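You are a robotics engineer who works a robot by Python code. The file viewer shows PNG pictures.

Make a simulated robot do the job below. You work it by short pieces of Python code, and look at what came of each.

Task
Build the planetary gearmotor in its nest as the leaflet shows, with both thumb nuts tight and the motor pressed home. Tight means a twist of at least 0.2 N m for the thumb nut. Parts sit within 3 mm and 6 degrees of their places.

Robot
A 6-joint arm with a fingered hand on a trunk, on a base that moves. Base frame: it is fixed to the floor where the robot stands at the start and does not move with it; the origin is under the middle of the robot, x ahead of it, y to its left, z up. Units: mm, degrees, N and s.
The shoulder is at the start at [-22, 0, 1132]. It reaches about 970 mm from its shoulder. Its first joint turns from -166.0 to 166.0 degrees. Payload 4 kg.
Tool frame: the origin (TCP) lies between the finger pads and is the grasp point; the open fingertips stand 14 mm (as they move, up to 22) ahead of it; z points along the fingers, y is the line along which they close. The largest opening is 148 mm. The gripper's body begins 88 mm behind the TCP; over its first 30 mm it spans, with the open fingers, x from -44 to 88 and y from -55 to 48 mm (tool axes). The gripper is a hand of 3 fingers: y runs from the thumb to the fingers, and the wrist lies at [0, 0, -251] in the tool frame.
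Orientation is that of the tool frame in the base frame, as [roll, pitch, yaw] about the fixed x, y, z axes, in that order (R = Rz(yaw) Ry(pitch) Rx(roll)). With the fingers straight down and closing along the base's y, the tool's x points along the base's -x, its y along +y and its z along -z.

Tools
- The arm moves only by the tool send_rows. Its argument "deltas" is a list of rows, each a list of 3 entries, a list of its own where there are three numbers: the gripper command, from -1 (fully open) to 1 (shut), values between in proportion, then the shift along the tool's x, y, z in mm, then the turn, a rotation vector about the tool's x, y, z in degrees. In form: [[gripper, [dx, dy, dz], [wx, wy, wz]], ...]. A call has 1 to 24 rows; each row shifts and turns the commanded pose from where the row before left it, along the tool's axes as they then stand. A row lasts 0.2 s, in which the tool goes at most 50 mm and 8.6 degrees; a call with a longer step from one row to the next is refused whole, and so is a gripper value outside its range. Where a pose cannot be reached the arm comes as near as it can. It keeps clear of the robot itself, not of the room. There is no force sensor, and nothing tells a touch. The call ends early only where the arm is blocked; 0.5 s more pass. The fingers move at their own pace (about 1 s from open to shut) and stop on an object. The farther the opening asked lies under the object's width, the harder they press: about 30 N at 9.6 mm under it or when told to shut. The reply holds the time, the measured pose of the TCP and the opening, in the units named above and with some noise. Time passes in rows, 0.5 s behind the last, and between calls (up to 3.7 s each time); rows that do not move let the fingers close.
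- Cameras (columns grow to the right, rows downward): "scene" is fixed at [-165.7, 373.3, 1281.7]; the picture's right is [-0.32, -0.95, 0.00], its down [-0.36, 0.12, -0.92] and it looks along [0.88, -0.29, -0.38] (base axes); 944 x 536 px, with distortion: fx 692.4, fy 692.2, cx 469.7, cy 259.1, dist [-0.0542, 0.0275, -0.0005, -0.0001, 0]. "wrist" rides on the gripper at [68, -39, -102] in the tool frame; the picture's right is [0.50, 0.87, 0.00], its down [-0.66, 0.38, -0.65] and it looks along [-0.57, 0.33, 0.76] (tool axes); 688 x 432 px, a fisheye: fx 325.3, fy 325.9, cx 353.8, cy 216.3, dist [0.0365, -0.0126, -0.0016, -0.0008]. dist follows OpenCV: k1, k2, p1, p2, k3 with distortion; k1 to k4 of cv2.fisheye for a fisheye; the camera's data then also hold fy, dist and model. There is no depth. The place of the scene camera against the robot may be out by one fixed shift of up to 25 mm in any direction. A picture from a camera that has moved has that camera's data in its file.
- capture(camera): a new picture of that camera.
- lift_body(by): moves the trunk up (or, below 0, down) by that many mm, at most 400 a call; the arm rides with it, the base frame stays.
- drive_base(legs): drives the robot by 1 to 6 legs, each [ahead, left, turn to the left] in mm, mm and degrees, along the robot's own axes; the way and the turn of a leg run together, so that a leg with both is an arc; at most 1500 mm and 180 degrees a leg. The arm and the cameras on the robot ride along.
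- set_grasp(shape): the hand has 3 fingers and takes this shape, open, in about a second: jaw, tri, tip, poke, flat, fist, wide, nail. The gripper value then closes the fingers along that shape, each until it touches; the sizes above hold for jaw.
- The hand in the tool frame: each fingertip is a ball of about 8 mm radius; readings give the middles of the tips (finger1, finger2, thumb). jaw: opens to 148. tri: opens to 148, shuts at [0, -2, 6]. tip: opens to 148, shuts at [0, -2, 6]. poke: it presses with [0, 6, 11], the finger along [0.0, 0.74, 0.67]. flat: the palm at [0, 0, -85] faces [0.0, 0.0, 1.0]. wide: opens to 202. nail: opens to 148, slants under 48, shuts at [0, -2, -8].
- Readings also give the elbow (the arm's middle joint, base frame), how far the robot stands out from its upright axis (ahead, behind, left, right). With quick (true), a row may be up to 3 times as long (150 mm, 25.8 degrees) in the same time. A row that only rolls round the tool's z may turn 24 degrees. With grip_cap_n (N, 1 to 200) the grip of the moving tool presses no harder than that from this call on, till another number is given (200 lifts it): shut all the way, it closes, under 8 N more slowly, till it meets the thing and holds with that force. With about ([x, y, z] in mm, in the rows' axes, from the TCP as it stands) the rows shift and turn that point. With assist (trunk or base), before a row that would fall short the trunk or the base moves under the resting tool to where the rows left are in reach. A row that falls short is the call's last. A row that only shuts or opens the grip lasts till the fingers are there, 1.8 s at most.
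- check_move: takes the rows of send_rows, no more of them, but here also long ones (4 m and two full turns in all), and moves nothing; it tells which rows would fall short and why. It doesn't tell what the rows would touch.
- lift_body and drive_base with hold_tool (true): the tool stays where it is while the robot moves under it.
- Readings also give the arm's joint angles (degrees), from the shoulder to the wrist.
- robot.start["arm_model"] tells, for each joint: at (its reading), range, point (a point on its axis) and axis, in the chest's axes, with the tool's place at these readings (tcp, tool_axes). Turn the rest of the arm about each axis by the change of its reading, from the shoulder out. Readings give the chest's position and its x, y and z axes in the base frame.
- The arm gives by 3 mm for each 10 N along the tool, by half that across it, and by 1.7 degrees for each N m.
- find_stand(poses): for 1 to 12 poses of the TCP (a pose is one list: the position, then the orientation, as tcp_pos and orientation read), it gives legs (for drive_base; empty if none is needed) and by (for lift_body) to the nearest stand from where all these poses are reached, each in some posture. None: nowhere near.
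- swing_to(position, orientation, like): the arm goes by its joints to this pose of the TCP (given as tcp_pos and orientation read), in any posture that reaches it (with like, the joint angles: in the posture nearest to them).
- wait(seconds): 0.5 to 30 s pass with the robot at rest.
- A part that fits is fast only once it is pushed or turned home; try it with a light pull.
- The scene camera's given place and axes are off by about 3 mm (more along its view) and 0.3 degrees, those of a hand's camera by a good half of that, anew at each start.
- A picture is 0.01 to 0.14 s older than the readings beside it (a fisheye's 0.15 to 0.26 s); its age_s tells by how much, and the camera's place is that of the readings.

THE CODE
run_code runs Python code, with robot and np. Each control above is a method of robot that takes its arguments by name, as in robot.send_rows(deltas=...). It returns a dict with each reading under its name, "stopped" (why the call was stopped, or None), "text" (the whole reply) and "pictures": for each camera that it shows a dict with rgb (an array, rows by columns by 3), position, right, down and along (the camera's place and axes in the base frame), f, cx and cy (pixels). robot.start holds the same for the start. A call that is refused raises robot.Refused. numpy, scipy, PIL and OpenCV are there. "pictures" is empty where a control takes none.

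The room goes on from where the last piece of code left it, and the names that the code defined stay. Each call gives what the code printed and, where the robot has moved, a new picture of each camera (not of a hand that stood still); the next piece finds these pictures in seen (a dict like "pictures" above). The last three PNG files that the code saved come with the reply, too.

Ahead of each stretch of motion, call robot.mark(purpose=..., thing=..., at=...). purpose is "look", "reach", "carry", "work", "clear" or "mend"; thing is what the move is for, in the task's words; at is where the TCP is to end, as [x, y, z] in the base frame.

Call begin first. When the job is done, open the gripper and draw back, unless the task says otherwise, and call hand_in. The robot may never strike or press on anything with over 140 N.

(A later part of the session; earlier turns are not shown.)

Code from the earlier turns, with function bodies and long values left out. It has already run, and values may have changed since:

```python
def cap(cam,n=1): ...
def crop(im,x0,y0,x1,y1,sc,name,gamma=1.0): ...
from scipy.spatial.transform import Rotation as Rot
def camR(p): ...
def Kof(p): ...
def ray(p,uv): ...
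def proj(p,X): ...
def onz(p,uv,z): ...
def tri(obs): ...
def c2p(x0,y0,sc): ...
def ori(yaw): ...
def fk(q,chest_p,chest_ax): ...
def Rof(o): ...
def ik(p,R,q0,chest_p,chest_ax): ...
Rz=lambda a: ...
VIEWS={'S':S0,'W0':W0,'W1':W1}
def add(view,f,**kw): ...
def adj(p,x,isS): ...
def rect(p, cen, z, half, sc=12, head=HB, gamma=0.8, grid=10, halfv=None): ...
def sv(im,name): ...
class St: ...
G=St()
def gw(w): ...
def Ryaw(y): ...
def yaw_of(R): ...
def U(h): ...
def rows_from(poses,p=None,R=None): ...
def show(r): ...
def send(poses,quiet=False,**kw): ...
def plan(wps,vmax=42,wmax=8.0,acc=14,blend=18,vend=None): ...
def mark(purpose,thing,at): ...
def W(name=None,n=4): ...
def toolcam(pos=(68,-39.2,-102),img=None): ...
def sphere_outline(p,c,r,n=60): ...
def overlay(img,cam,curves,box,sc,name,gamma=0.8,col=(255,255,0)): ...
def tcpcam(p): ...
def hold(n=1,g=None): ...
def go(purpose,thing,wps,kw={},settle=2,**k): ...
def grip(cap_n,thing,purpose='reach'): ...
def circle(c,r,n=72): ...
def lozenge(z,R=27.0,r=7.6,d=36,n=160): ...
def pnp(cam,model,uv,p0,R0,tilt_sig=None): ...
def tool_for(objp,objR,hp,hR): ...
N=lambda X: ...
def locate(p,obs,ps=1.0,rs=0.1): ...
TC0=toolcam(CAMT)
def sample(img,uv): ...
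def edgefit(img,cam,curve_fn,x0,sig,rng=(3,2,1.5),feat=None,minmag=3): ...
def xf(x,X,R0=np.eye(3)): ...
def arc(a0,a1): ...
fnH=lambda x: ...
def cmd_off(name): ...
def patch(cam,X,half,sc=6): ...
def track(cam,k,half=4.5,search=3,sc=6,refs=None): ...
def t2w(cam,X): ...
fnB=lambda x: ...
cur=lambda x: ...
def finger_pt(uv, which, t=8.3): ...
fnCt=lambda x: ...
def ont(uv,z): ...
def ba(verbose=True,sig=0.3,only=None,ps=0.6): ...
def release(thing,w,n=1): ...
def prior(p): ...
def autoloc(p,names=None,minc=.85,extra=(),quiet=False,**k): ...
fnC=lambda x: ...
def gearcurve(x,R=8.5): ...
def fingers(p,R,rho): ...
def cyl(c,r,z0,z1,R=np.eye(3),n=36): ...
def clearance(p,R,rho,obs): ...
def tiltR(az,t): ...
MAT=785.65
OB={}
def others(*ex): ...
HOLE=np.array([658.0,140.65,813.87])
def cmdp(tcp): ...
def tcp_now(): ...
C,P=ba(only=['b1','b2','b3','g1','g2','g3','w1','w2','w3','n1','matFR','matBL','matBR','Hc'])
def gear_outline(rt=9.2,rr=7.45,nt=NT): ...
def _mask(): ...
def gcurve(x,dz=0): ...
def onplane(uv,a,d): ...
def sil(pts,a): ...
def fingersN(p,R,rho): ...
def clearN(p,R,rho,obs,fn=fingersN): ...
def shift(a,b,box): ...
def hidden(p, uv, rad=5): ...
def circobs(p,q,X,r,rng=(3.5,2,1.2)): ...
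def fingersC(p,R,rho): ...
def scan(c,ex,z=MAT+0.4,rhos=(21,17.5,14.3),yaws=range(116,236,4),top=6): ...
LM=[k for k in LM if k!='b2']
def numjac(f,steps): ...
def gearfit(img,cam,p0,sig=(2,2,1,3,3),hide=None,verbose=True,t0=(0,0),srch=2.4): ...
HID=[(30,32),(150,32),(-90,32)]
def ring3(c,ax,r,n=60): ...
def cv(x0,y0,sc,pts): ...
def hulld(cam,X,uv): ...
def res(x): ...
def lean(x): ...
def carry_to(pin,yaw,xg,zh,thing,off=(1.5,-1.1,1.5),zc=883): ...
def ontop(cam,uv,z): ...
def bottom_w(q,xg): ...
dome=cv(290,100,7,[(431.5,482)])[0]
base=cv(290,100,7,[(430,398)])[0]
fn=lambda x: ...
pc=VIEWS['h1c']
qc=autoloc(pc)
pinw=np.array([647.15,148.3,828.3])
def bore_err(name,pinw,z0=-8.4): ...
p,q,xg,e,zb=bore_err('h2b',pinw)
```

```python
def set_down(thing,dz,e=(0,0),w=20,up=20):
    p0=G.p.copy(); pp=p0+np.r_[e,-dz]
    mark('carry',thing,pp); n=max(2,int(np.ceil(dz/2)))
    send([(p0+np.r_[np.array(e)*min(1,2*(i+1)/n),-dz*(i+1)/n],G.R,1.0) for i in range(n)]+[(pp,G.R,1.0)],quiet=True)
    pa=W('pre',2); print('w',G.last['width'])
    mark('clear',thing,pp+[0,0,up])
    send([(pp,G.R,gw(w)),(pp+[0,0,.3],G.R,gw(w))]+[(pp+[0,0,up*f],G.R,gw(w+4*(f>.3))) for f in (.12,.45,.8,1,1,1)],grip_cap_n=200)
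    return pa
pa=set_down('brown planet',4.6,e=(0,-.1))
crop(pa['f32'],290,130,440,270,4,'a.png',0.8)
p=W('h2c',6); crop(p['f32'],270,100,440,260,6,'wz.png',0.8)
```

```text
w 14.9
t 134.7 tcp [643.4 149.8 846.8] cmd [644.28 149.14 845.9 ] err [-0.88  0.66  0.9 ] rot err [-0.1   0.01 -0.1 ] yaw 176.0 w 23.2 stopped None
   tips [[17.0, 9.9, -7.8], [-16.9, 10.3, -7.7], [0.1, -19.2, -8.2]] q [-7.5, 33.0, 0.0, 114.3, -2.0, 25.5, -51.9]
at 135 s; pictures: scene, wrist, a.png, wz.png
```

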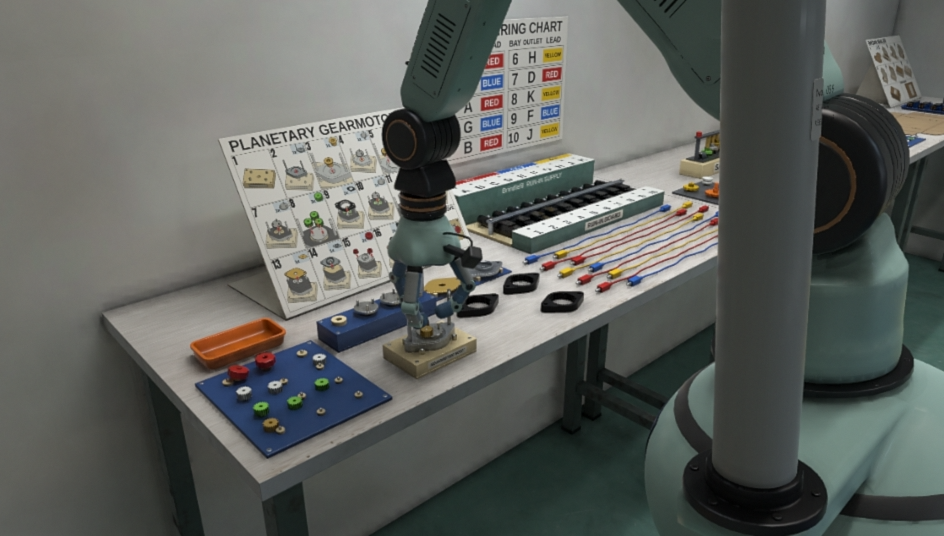

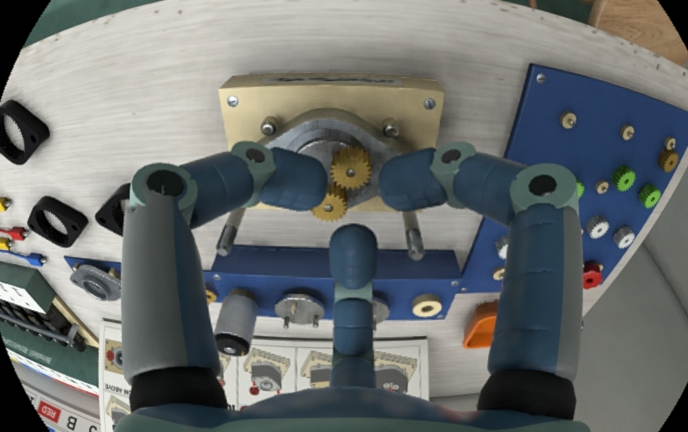

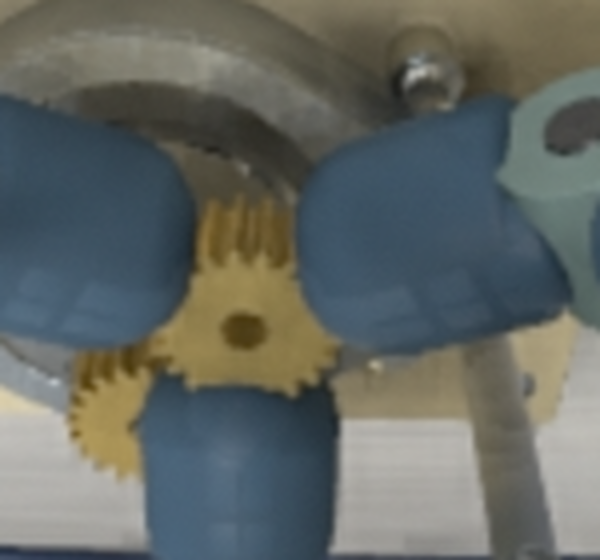

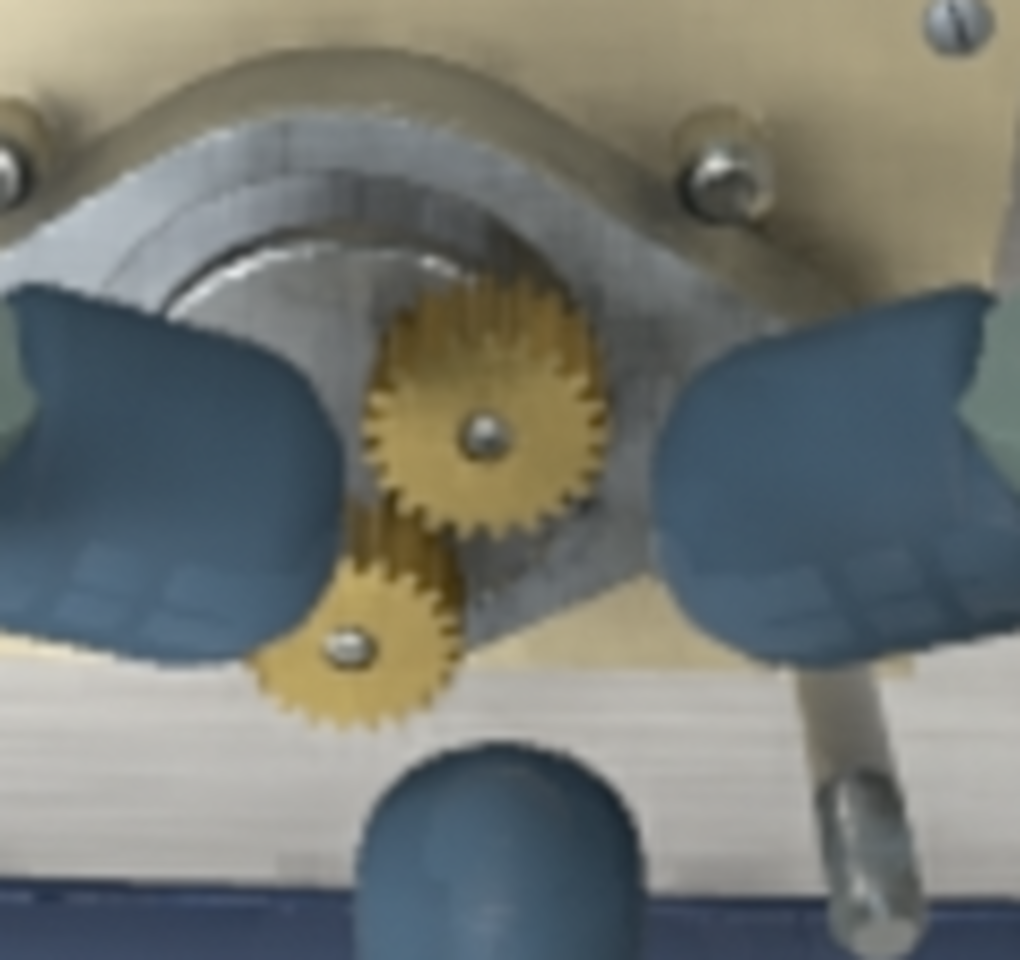

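```python
def reach_planet(k,yaw,thing,w=26,z=None,shift=(0,0),zc=883,off=(1.6,-.9,1.8)):
    global LM
    LM=[n for n in LM if n!=k]
    z=MAT+3 if z is None else z
    c=np.r_[P[k][:2]+shift,z]-np.array(off); d=G.p[:2]-c[:2]; L=np.linalg.norm(d); d/=L
    y0=yaw_of(G.R); y0=y0+360*round((yaw-y0)/360)
    go('reach',thing,[dict(p=np.r_[G.p[:2],zc],v=26,b=10),dict(p=np.r_[c[:2]+d*40,zc-4],yaw=y0+(yaw-y0)*.8,w=w,v=36,b=25),dict(p=np.r_[c[:2],818],yaw=yaw,w=w,v=28,b=10),dict(p=c,yaw=yaw,w=w,v=9)],settle=3,kw=dict(grip_cap_n=200))
    p=W(k+'_at',5); q=autoloc(p); T=t2w(q,[0,0,0]); print('off',T-G.p)
    x=gearfit(p['f32'],q,P[k],sig=(2,2,.2,4,4)); print('in tool',G.R.T@(x[:3]-T))
    crop(p['f32'],270,120,440,280,5,'wz.png',0.7)
    return p,q,x,T
print(scan(P['b1'],['b1'],rhos=(21,17.5,14.3),yaws=range(194,210,2),top=3),scan(P['b1'],['b1'],rhos=(21,17.5,14.3),yaws=range(116,176,2),top=3))
p,q,x,T=reach_planet('b1',201,'brown planet')
```

```text
[((1.4, 'g1'), 200), ((1.1, 'pb1'), 202), ((0.7, 'pb1'), 204)] [((-4.9, 'g2'), 116), ((-5.2, 'pb1'), 118), ((-5.7, 'pb1'), 120)]
t 138.4 tcp [538.  367.2 788.2] cmd [539.31 369.16 786.85] err [-1.31 -1.96  1.35] rot err [-0.06 -0.13  0.5 ] yaw 201.0 w 25.6 stopped None
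   tips [[17.7, 11.4, -7.6], [-18.1, 10.1, -8.5], [0.6, -20.8, -7.9]] q [-33.8, 49.0, 0.0, 94.3, -8.1, 31.0, -46.1]
  loc shift [-0.8  -0.36  0.26] [-0.02 -0.02  0.01] {'w2': 0.48, 'w3': 0.25, 'g1': 0.22, 'w1': 0.37}
off [ 0.68 -0.99  2.03]
  gear [540.71 368.17 794.93   0.11  -0.54   2.1 ] rms 0.194
in tool [-0.67 -0.26 -6.06]
at 138 s; pictures: scene, wrist, wz.png
```

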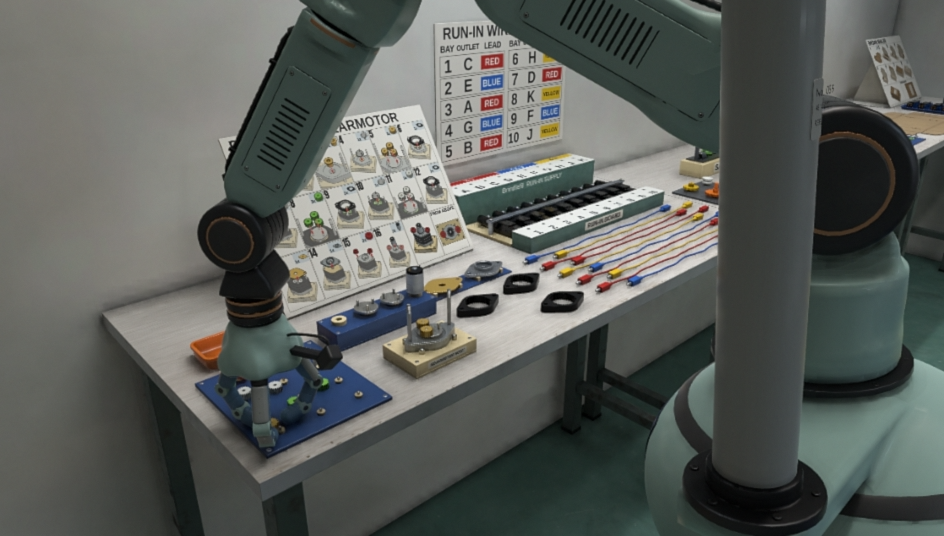

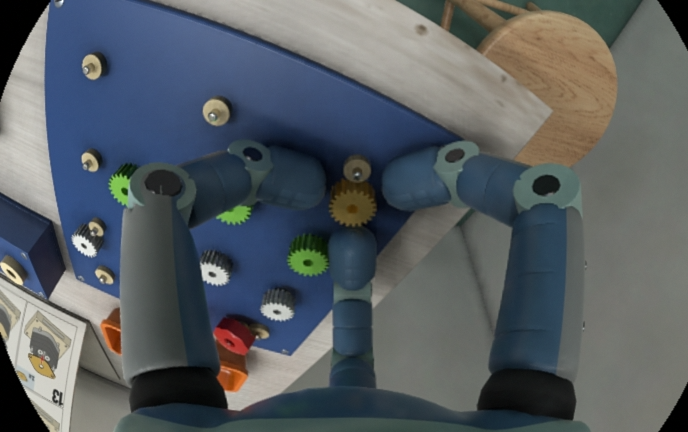

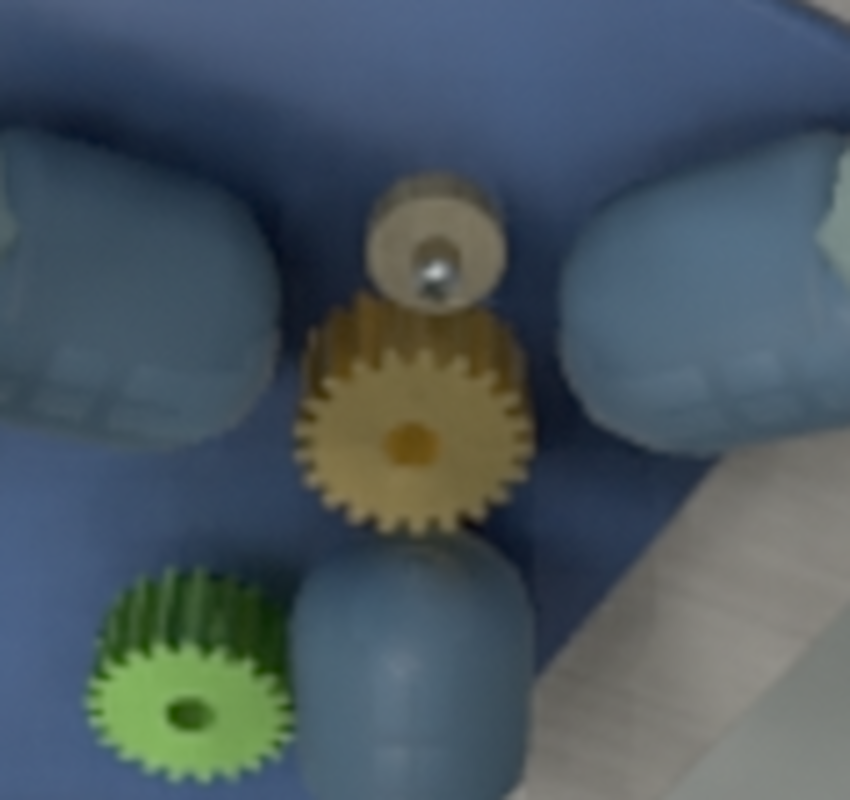

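```python
def take_planet(x,T,thing,zs=MAT,press=2.5,over=.8,lift=12):
    d=x[:3]-T-G.R@[0,-.6,0]; c=G.p+np.r_[d[:2],zs+.4-over-T[2]]
    go('reach',thing,[dict(p=c,v=2.5)],settle=1)
    grip(5,thing)
    pp=G.p-[0,0,press]
    if press: mark('reach',thing,pp); send([(pp,G.R,1.0)]*2)
    mark('carry',thing,pp+[0,0,lift])
    send([(pp+[0,0,4],G.R,1.0),(pp+[0,0,lift],G.R,1.0),(pp+[0,0,lift],G.R,1.0)])
    p=W('held',5); xg=gearfit(p['f32'],TC0,np.array([0,0,-(x[2]-zs)+.6]),sig=(2,2,.5,10,10),hide=HID)
    crop(p['f32'],300,160,410,260,5,'wz.png',0.8)
    return p,xg
p,xg=take_planet(x,T,'brown planet')
```

```text
t 139.2 tcp [538.8 368.1 784.6] cmd [539.81 369.72 783.22] err [-1.01 -1.62  1.38] rot err [-0.06 -0.13  0.5 ] yaw 201.0 w 26.2 stopped None
   tips [[17.7, 11.4, -7.6], [-18.1, 10.1, -8.5], [0.6, -20.8, -7.9]] q [-33.8, 49.4, 0.0, 93.9, -8.1, 31.0, -46.1]
t 139.9 tcp [538.8 368.1 784.9] cmd [539.81 369.72 783.22] err [-1.01 -1.62  1.68] rot err [-0.06 -0.13  0.5 ] yaw 201.0 w 14.4 stopped None
   tips [[13.0, 8.0, -7.4], [-13.3, 8.3, -8.4], [0.0, -13.5, -8.5]] q [-33.8, 49.3, 0.0, 93.9, -8.1, 31.0, -46.1]
t 140.6 tcp [539.  369.6 783.9] cmd [539.81 369.72 780.72] err [-0.81 -0.12  3.18] rot err [-0.02 -0.22  0.5 ] yaw 201.0 w 15.7 stopped None
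   tips [[11.7, 6.3, -9.8], [-12.2, 7.4, -8.9], [0.1, -13.5, -9.0]] q [-33.8, 49.5, 0.0, 93.8, -8.2, 30.8, -46.1]
t 141.4 tcp [539.  368.4 793.6] cmd [539.81 369.72 792.72] err [-0.81 -1.32  0.88] rot err [-0.06 -0.13  0.5 ] yaw 201.0 w 14.3 stopped None
   tips [[12.1, 7.0, -9.0], [-12.2, 7.4, -8.9], [-0.2, -15.2, -9.6]] q [-33.8, 48.3, 0.0, 94.4, -8.0, 31.5, -46.2]
  gear [-0.19 -0.88 -8.56 -2.29  3.08 11.17] rms 0.247
at 141 s; pictures: scene, wrist, wz.png
```

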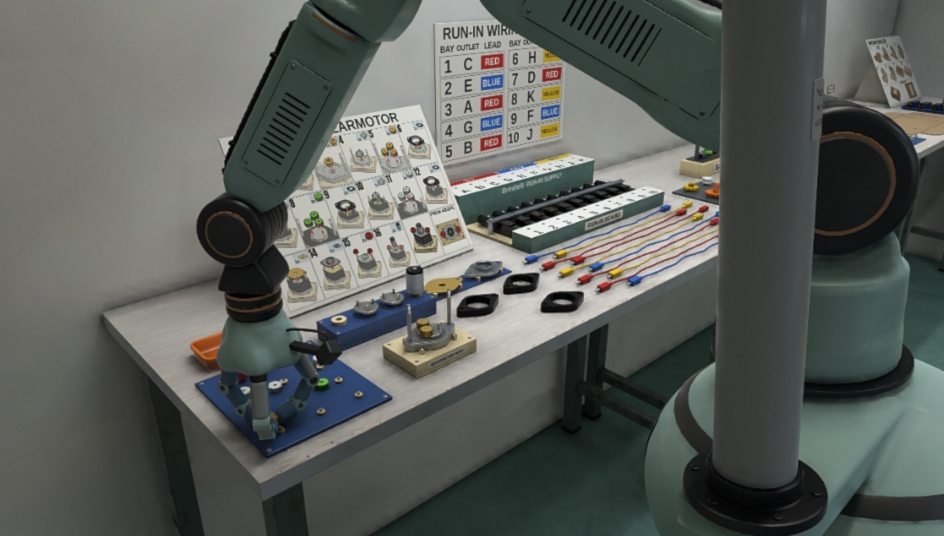

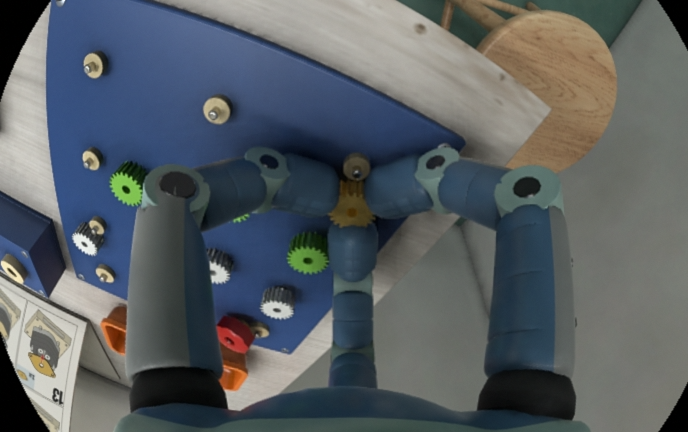

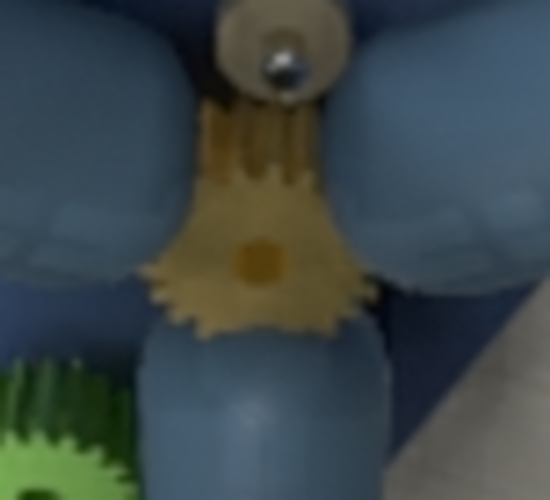

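```python
OB.pop('b1',None)
def carry_to(pin,yaw,xg,zh,thing,off=(2.0,-.5,1.6),zc=883):
    R=Ryaw(yaw); T=np.r_[pin[:2],zh]-R@np.r_[xg[:2],0]; c=T-np.array(off)
    d=c[:2]-G.p[:2]; L=np.linalg.norm(d); d/=L
    y0=yaw_of(G.R); y0=y0+360*round((yaw-y0)/360)
    s=max(L-115,12)
    w=[dict(p=np.r_[G.p[:2]+d*6,G.p[2]+22],v=14,b=8)]
    if s>60: w.append(dict(p=np.r_[G.p[:2]+d*(s-40),G.p[2]+34],yaw=y0+(yaw-y0)*.35,v=22,b=20))
    w+=[dict(p=np.r_[G.p[:2]+d*s,zc-1],yaw=y0+(yaw-y0)*.6,v=22,b=18),dict(p=np.r_[c[:2],zc],yaw=yaw,v=22,b=10),dict(p=c,yaw=yaw,v=13)]
    return go('carry',thing,w,settle=3,acc=5)
carry_to(np.r_[HOLE[:2],0]+13.2*U(265.9)+[0,.3,0],176,xg,847,'brown planet')
p=W('h3',6); crop(p['f32'],290,100,440,260,7,'wz.png',0.8)
```

```text
t 146.2 tcp [655.3 128.2 845.8] cmd [654.93 129.17 845.4 ] err [ 0.37 -0.97  0.4 ] rot err [-0.31 -0.18  0.4 ] yaw 176.0 w 14.3 stopped None
   tips [[12.1, 7.0, -9.0], [-13.2, 5.7, -8.5], [-0.2, -15.2, -9.6]] q [-4.7, 32.9, 0.0, 114.6, -2.3, 25.2, -54.8]
at 146 s; pictures: scene, wrist, wz.png
```

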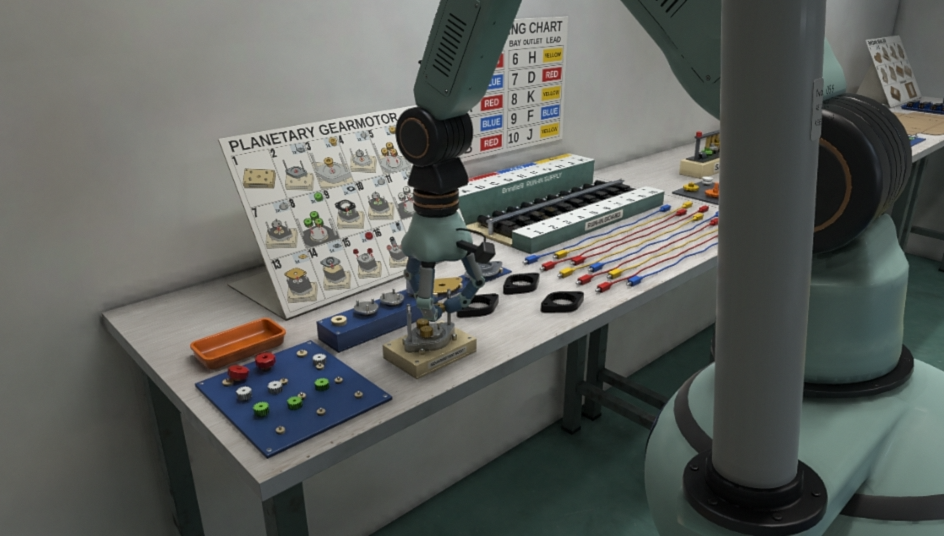

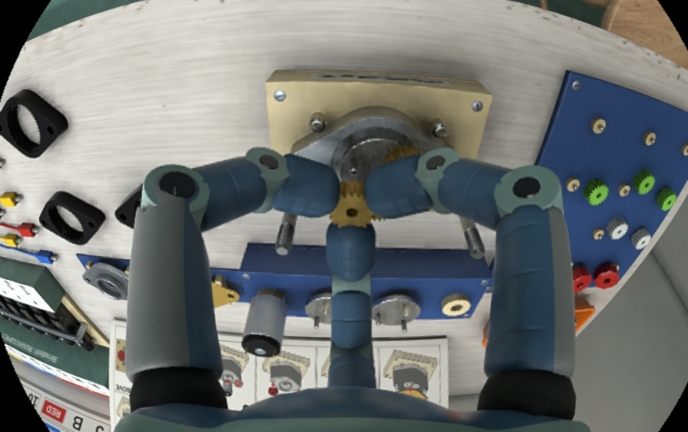

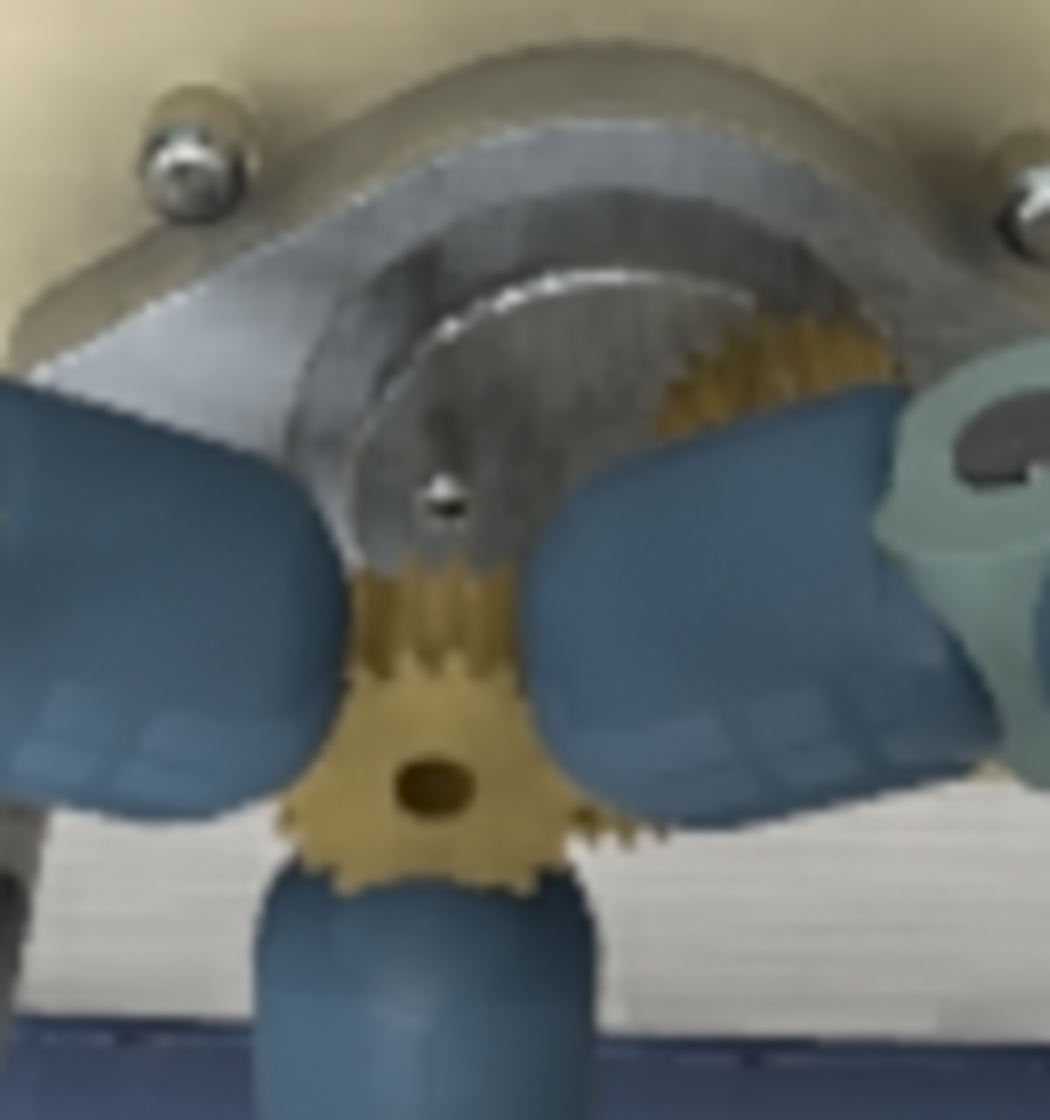

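```python
def align(p,dome_px,zd,z0=-8.4):
    q=autoloc(p,quiet=True); pinw=ontop(q,dome_px,zd); print('pin',pinw,'r',np.linalg.norm(pinw[:2]-HOLE[:2]),'az',np.degrees(np.arctan2(*(pinw[:2]-HOLE[:2])[::-1]))%360,'off',t2w(q,[0,0,0])-G.p)
    xg=gearfit(p['f32'],TC0,np.array([0,-.3,z0]),sig=(2,2,.3,10,10),hide=HID)
    t=t2w(q,xg[:3]); b=bottom_w(q,xg); e=pinw[:2]-(t+b)[:2]/2; print('e',e,'bottom',b[2])
    return pinw,e,b[2]
pinw,e,zb=align(p,cv(290,100,7,[(445,498)])[0],828.3)
go('carry','brown planet',[dict(p=G.p+np.r_[e,831.5-zb],v=6)],settle=2,acc=5)
p,q,xg,e,zb=bore_err('h3b',pinw); crop(p['f32'],290,110,440,270,6,'wz.png',0.8)
```

```text
pin [657.37 128.35 828.3 ] r 12.31606762313443 az 267.0809874050733 off [ 2.63 -0.31  1.95]
  gear [-0.52 -0.7  -8.44 -1.05  0.47 12.81] rms 0.259
e [-0.6   0.12] bottom 846.5993111856279
t 147.5 tcp [654.  126.9 830.9] cmd [654.33 129.29 830.3 ] err [-0.33 -2.39  0.6 ] rot err [-0.09  0.21  0.4 ] yaw 176.0 w 14.1 stopped None
   tips [[13.2, 6.6, -8.8], [-11.6, 6.8, -9.1], [-0.2, -15.2, -9.6]] q [-4.7, 35.0, 0.0, 114.3, -1.5, 23.7, -55.6]
  gear [-0.05 -0.67 -8.48 -0.43 -0.03  8.1 ] rms 0.245
off [1.42 0.24 1.81] n 11 bottom z 831.4 pin-bore [ 1.61 -0.55]
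at 148 s; pictures: scene, wrist, wz.png
```

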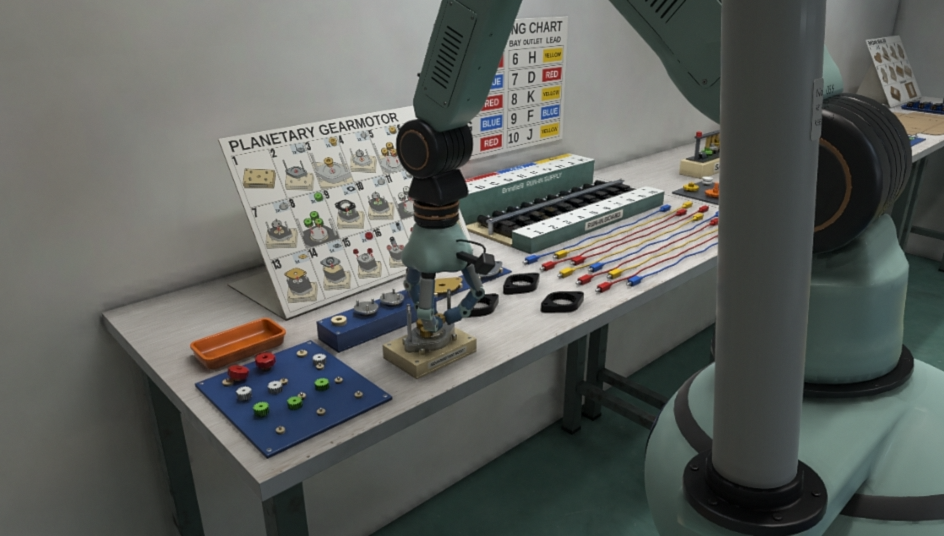

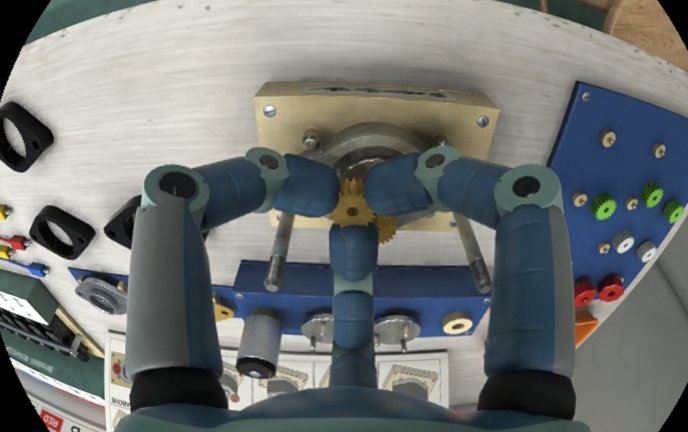

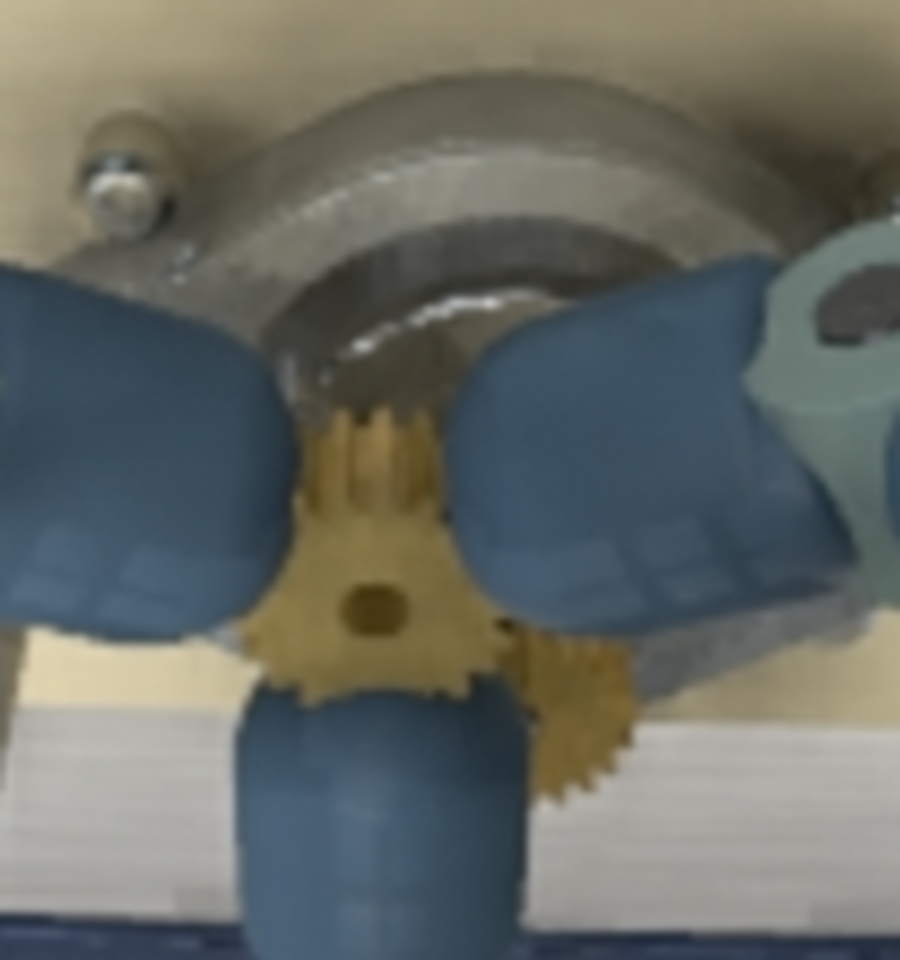

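```python
go('carry','brown planet',[dict(p=G.p+np.r_[e*.9,0],v=2)],settle=2,acc=5)
p,q,xg,e,zb=bore_err('h3b2',pinw); crop(p['f32'],290,110,440,270,6,'wz.png',0.8)
```

```text
t 148.2 tcp [655.9 128.2 831.5] cmd [655.77 128.8  830.3 ] err [ 0.13 -0.6   1.2 ] rot err [-0.09  0.21  0.4 ] yaw 176.0 w 14.1 stopped None
   tips [[13.2, 6.6, -8.8], [-11.9, 5.4, -8.6], [-0.2, -15.2, -9.6]] q [-4.5, 35.1, 0.0, 114.0, -1.4, 23.9, -55.9]
  gear [-0.03 -0.7  -8.52 -0.07  0.04  8.51] rms 0.231
off [1.88 0.19 1.85] n 10 bottom z 831.46 pin-bore [-0.27  0.05]
at 148 s; pictures: scene, wrist, wz.png
```

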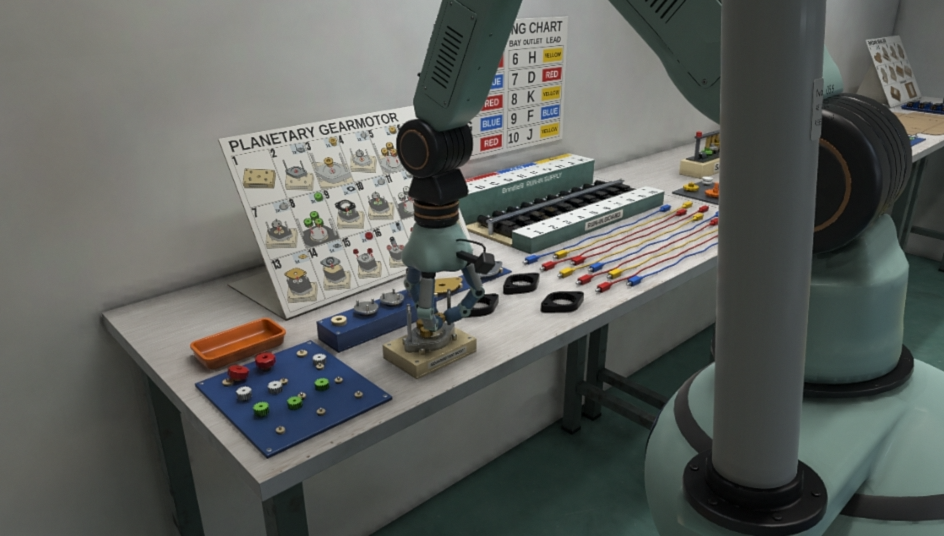

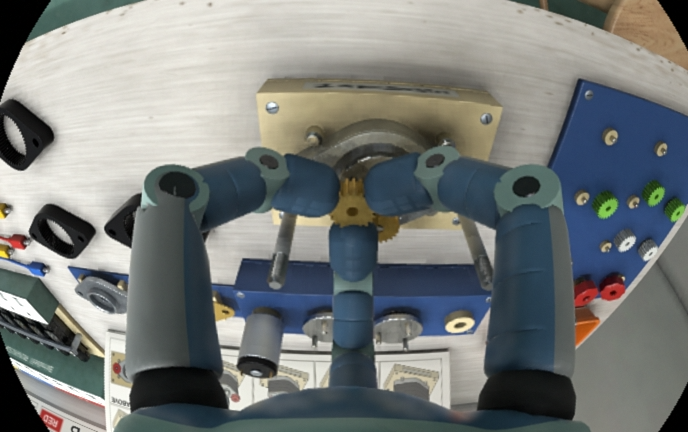

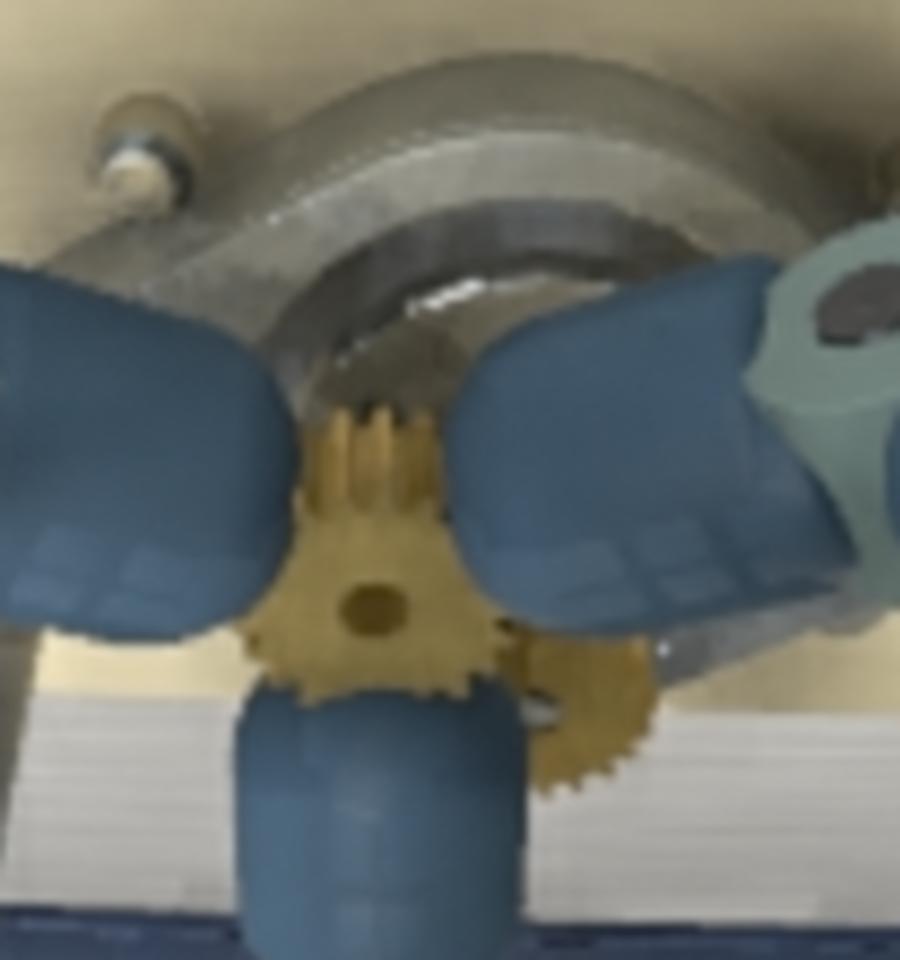

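```python
pa=set_down('brown planet',4.2,e=(-.1,0),up=30)
p=W('h3c',6); crop(p['f32'],290,90,450,250,6,'wz.png',0.8)
```

```text
w 14.1
t 151.3 tcp [656.  128.3 857.8] cmd [655.67 128.8  856.1 ] err [ 0.33 -0.5   1.7 ] rot err [-0.09  0.21  0.4 ] yaw 176.0 w 23.6 stopped None
   tips [[17.8, 9.8, -8.0], [-16.6, 9.7, -8.1], [0.5, -19.8, -8.4]] q [-4.5, 31.5, 0.0, 114.6, -1.3, 26.9, -56.0]
at 151 s; pictures: scene, wrist, wz.png
```

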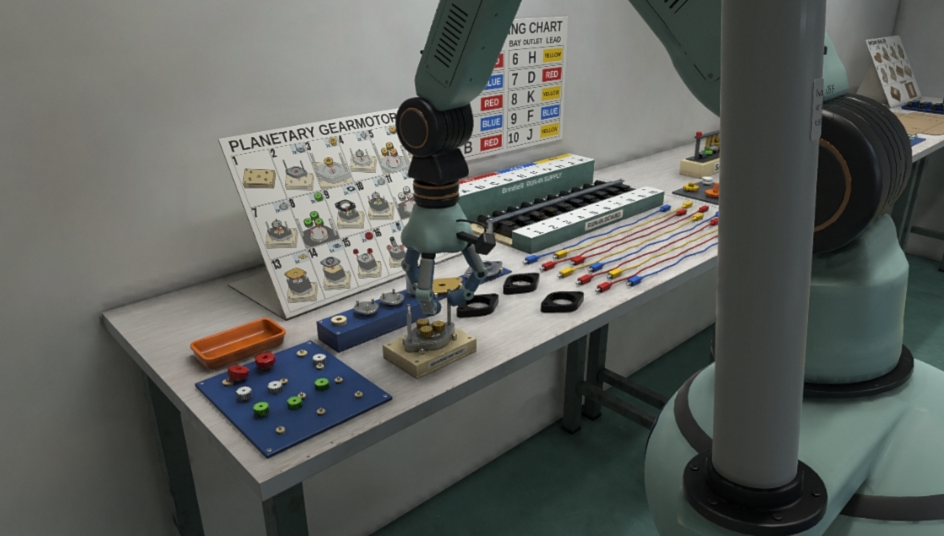

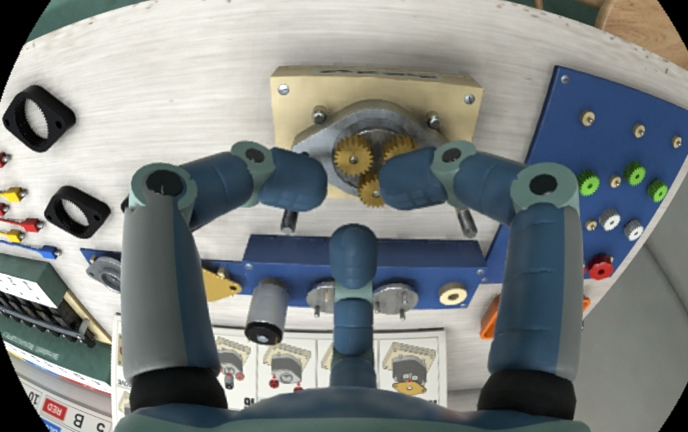

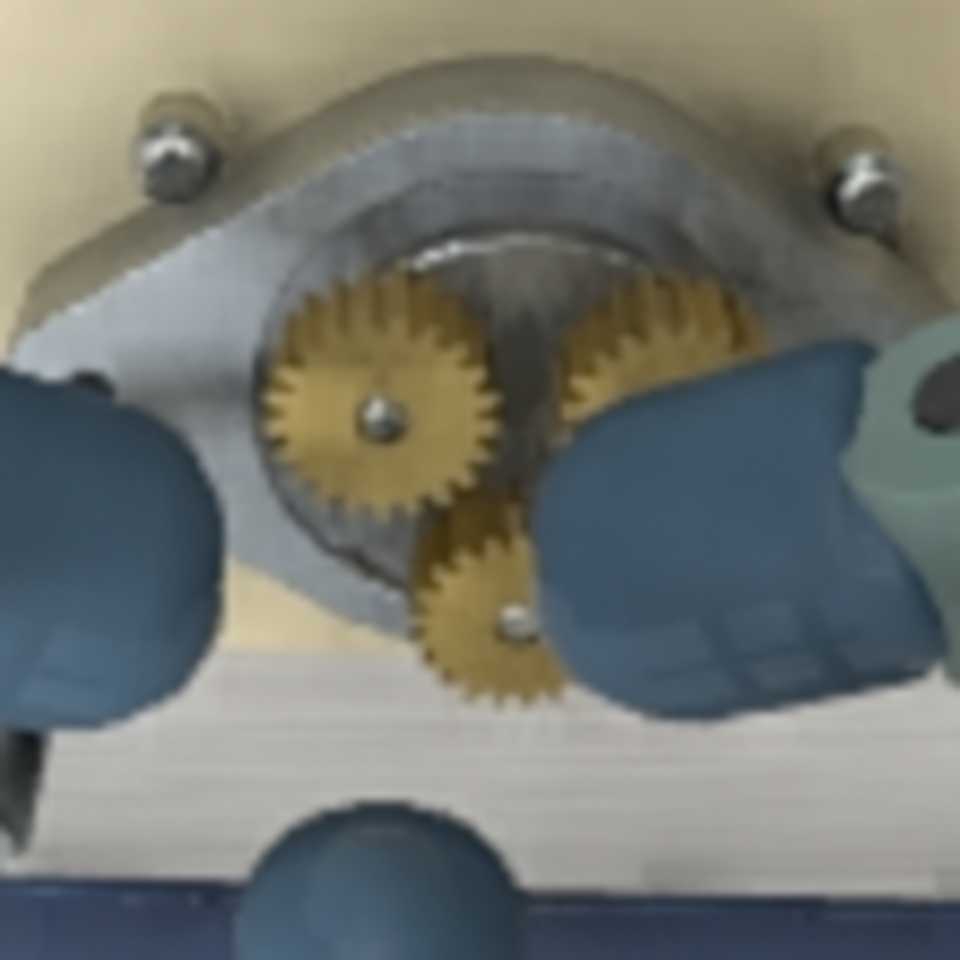

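```python
for k in ('bsFR','bsFL','rAL','rBL','rBR','rCL','rCR','gc','gL','gR','mL','mR'): print(k,P[k])
s=cap('scene',8); crop(s['f32'],400,240,600,330,7,'a.png',0.7)
crop(VIEWS['h1c']['f32'],230,240,480,400,5,'b.png',0.7)
crop(VIEWS['h2_1']['f32'],0,90,260,330,5,'c.png',0.6)
```

```text
bsFR [781.47 103.93 809.57]
bsFL [710.1  262.58 809.55]
rAL [759.71  62.56 792.77]
rBL [815.86 -37.36 792.71]
rBR [ 848.42 -101.88  791.4 ]
rCL [733.02 -70.49 792.52]
rCR [ 751.48 -140.81  792.55]
gc [857.    65.79 791.64]
gL [842.34  98.48 792.05]
gR [872.47  33.19 791.73]
mL [882.83   9.18 795.  ]
mR [912.57 -56.22 794.89]
at 151 s; pictures: a.png, b.png, c.png
```

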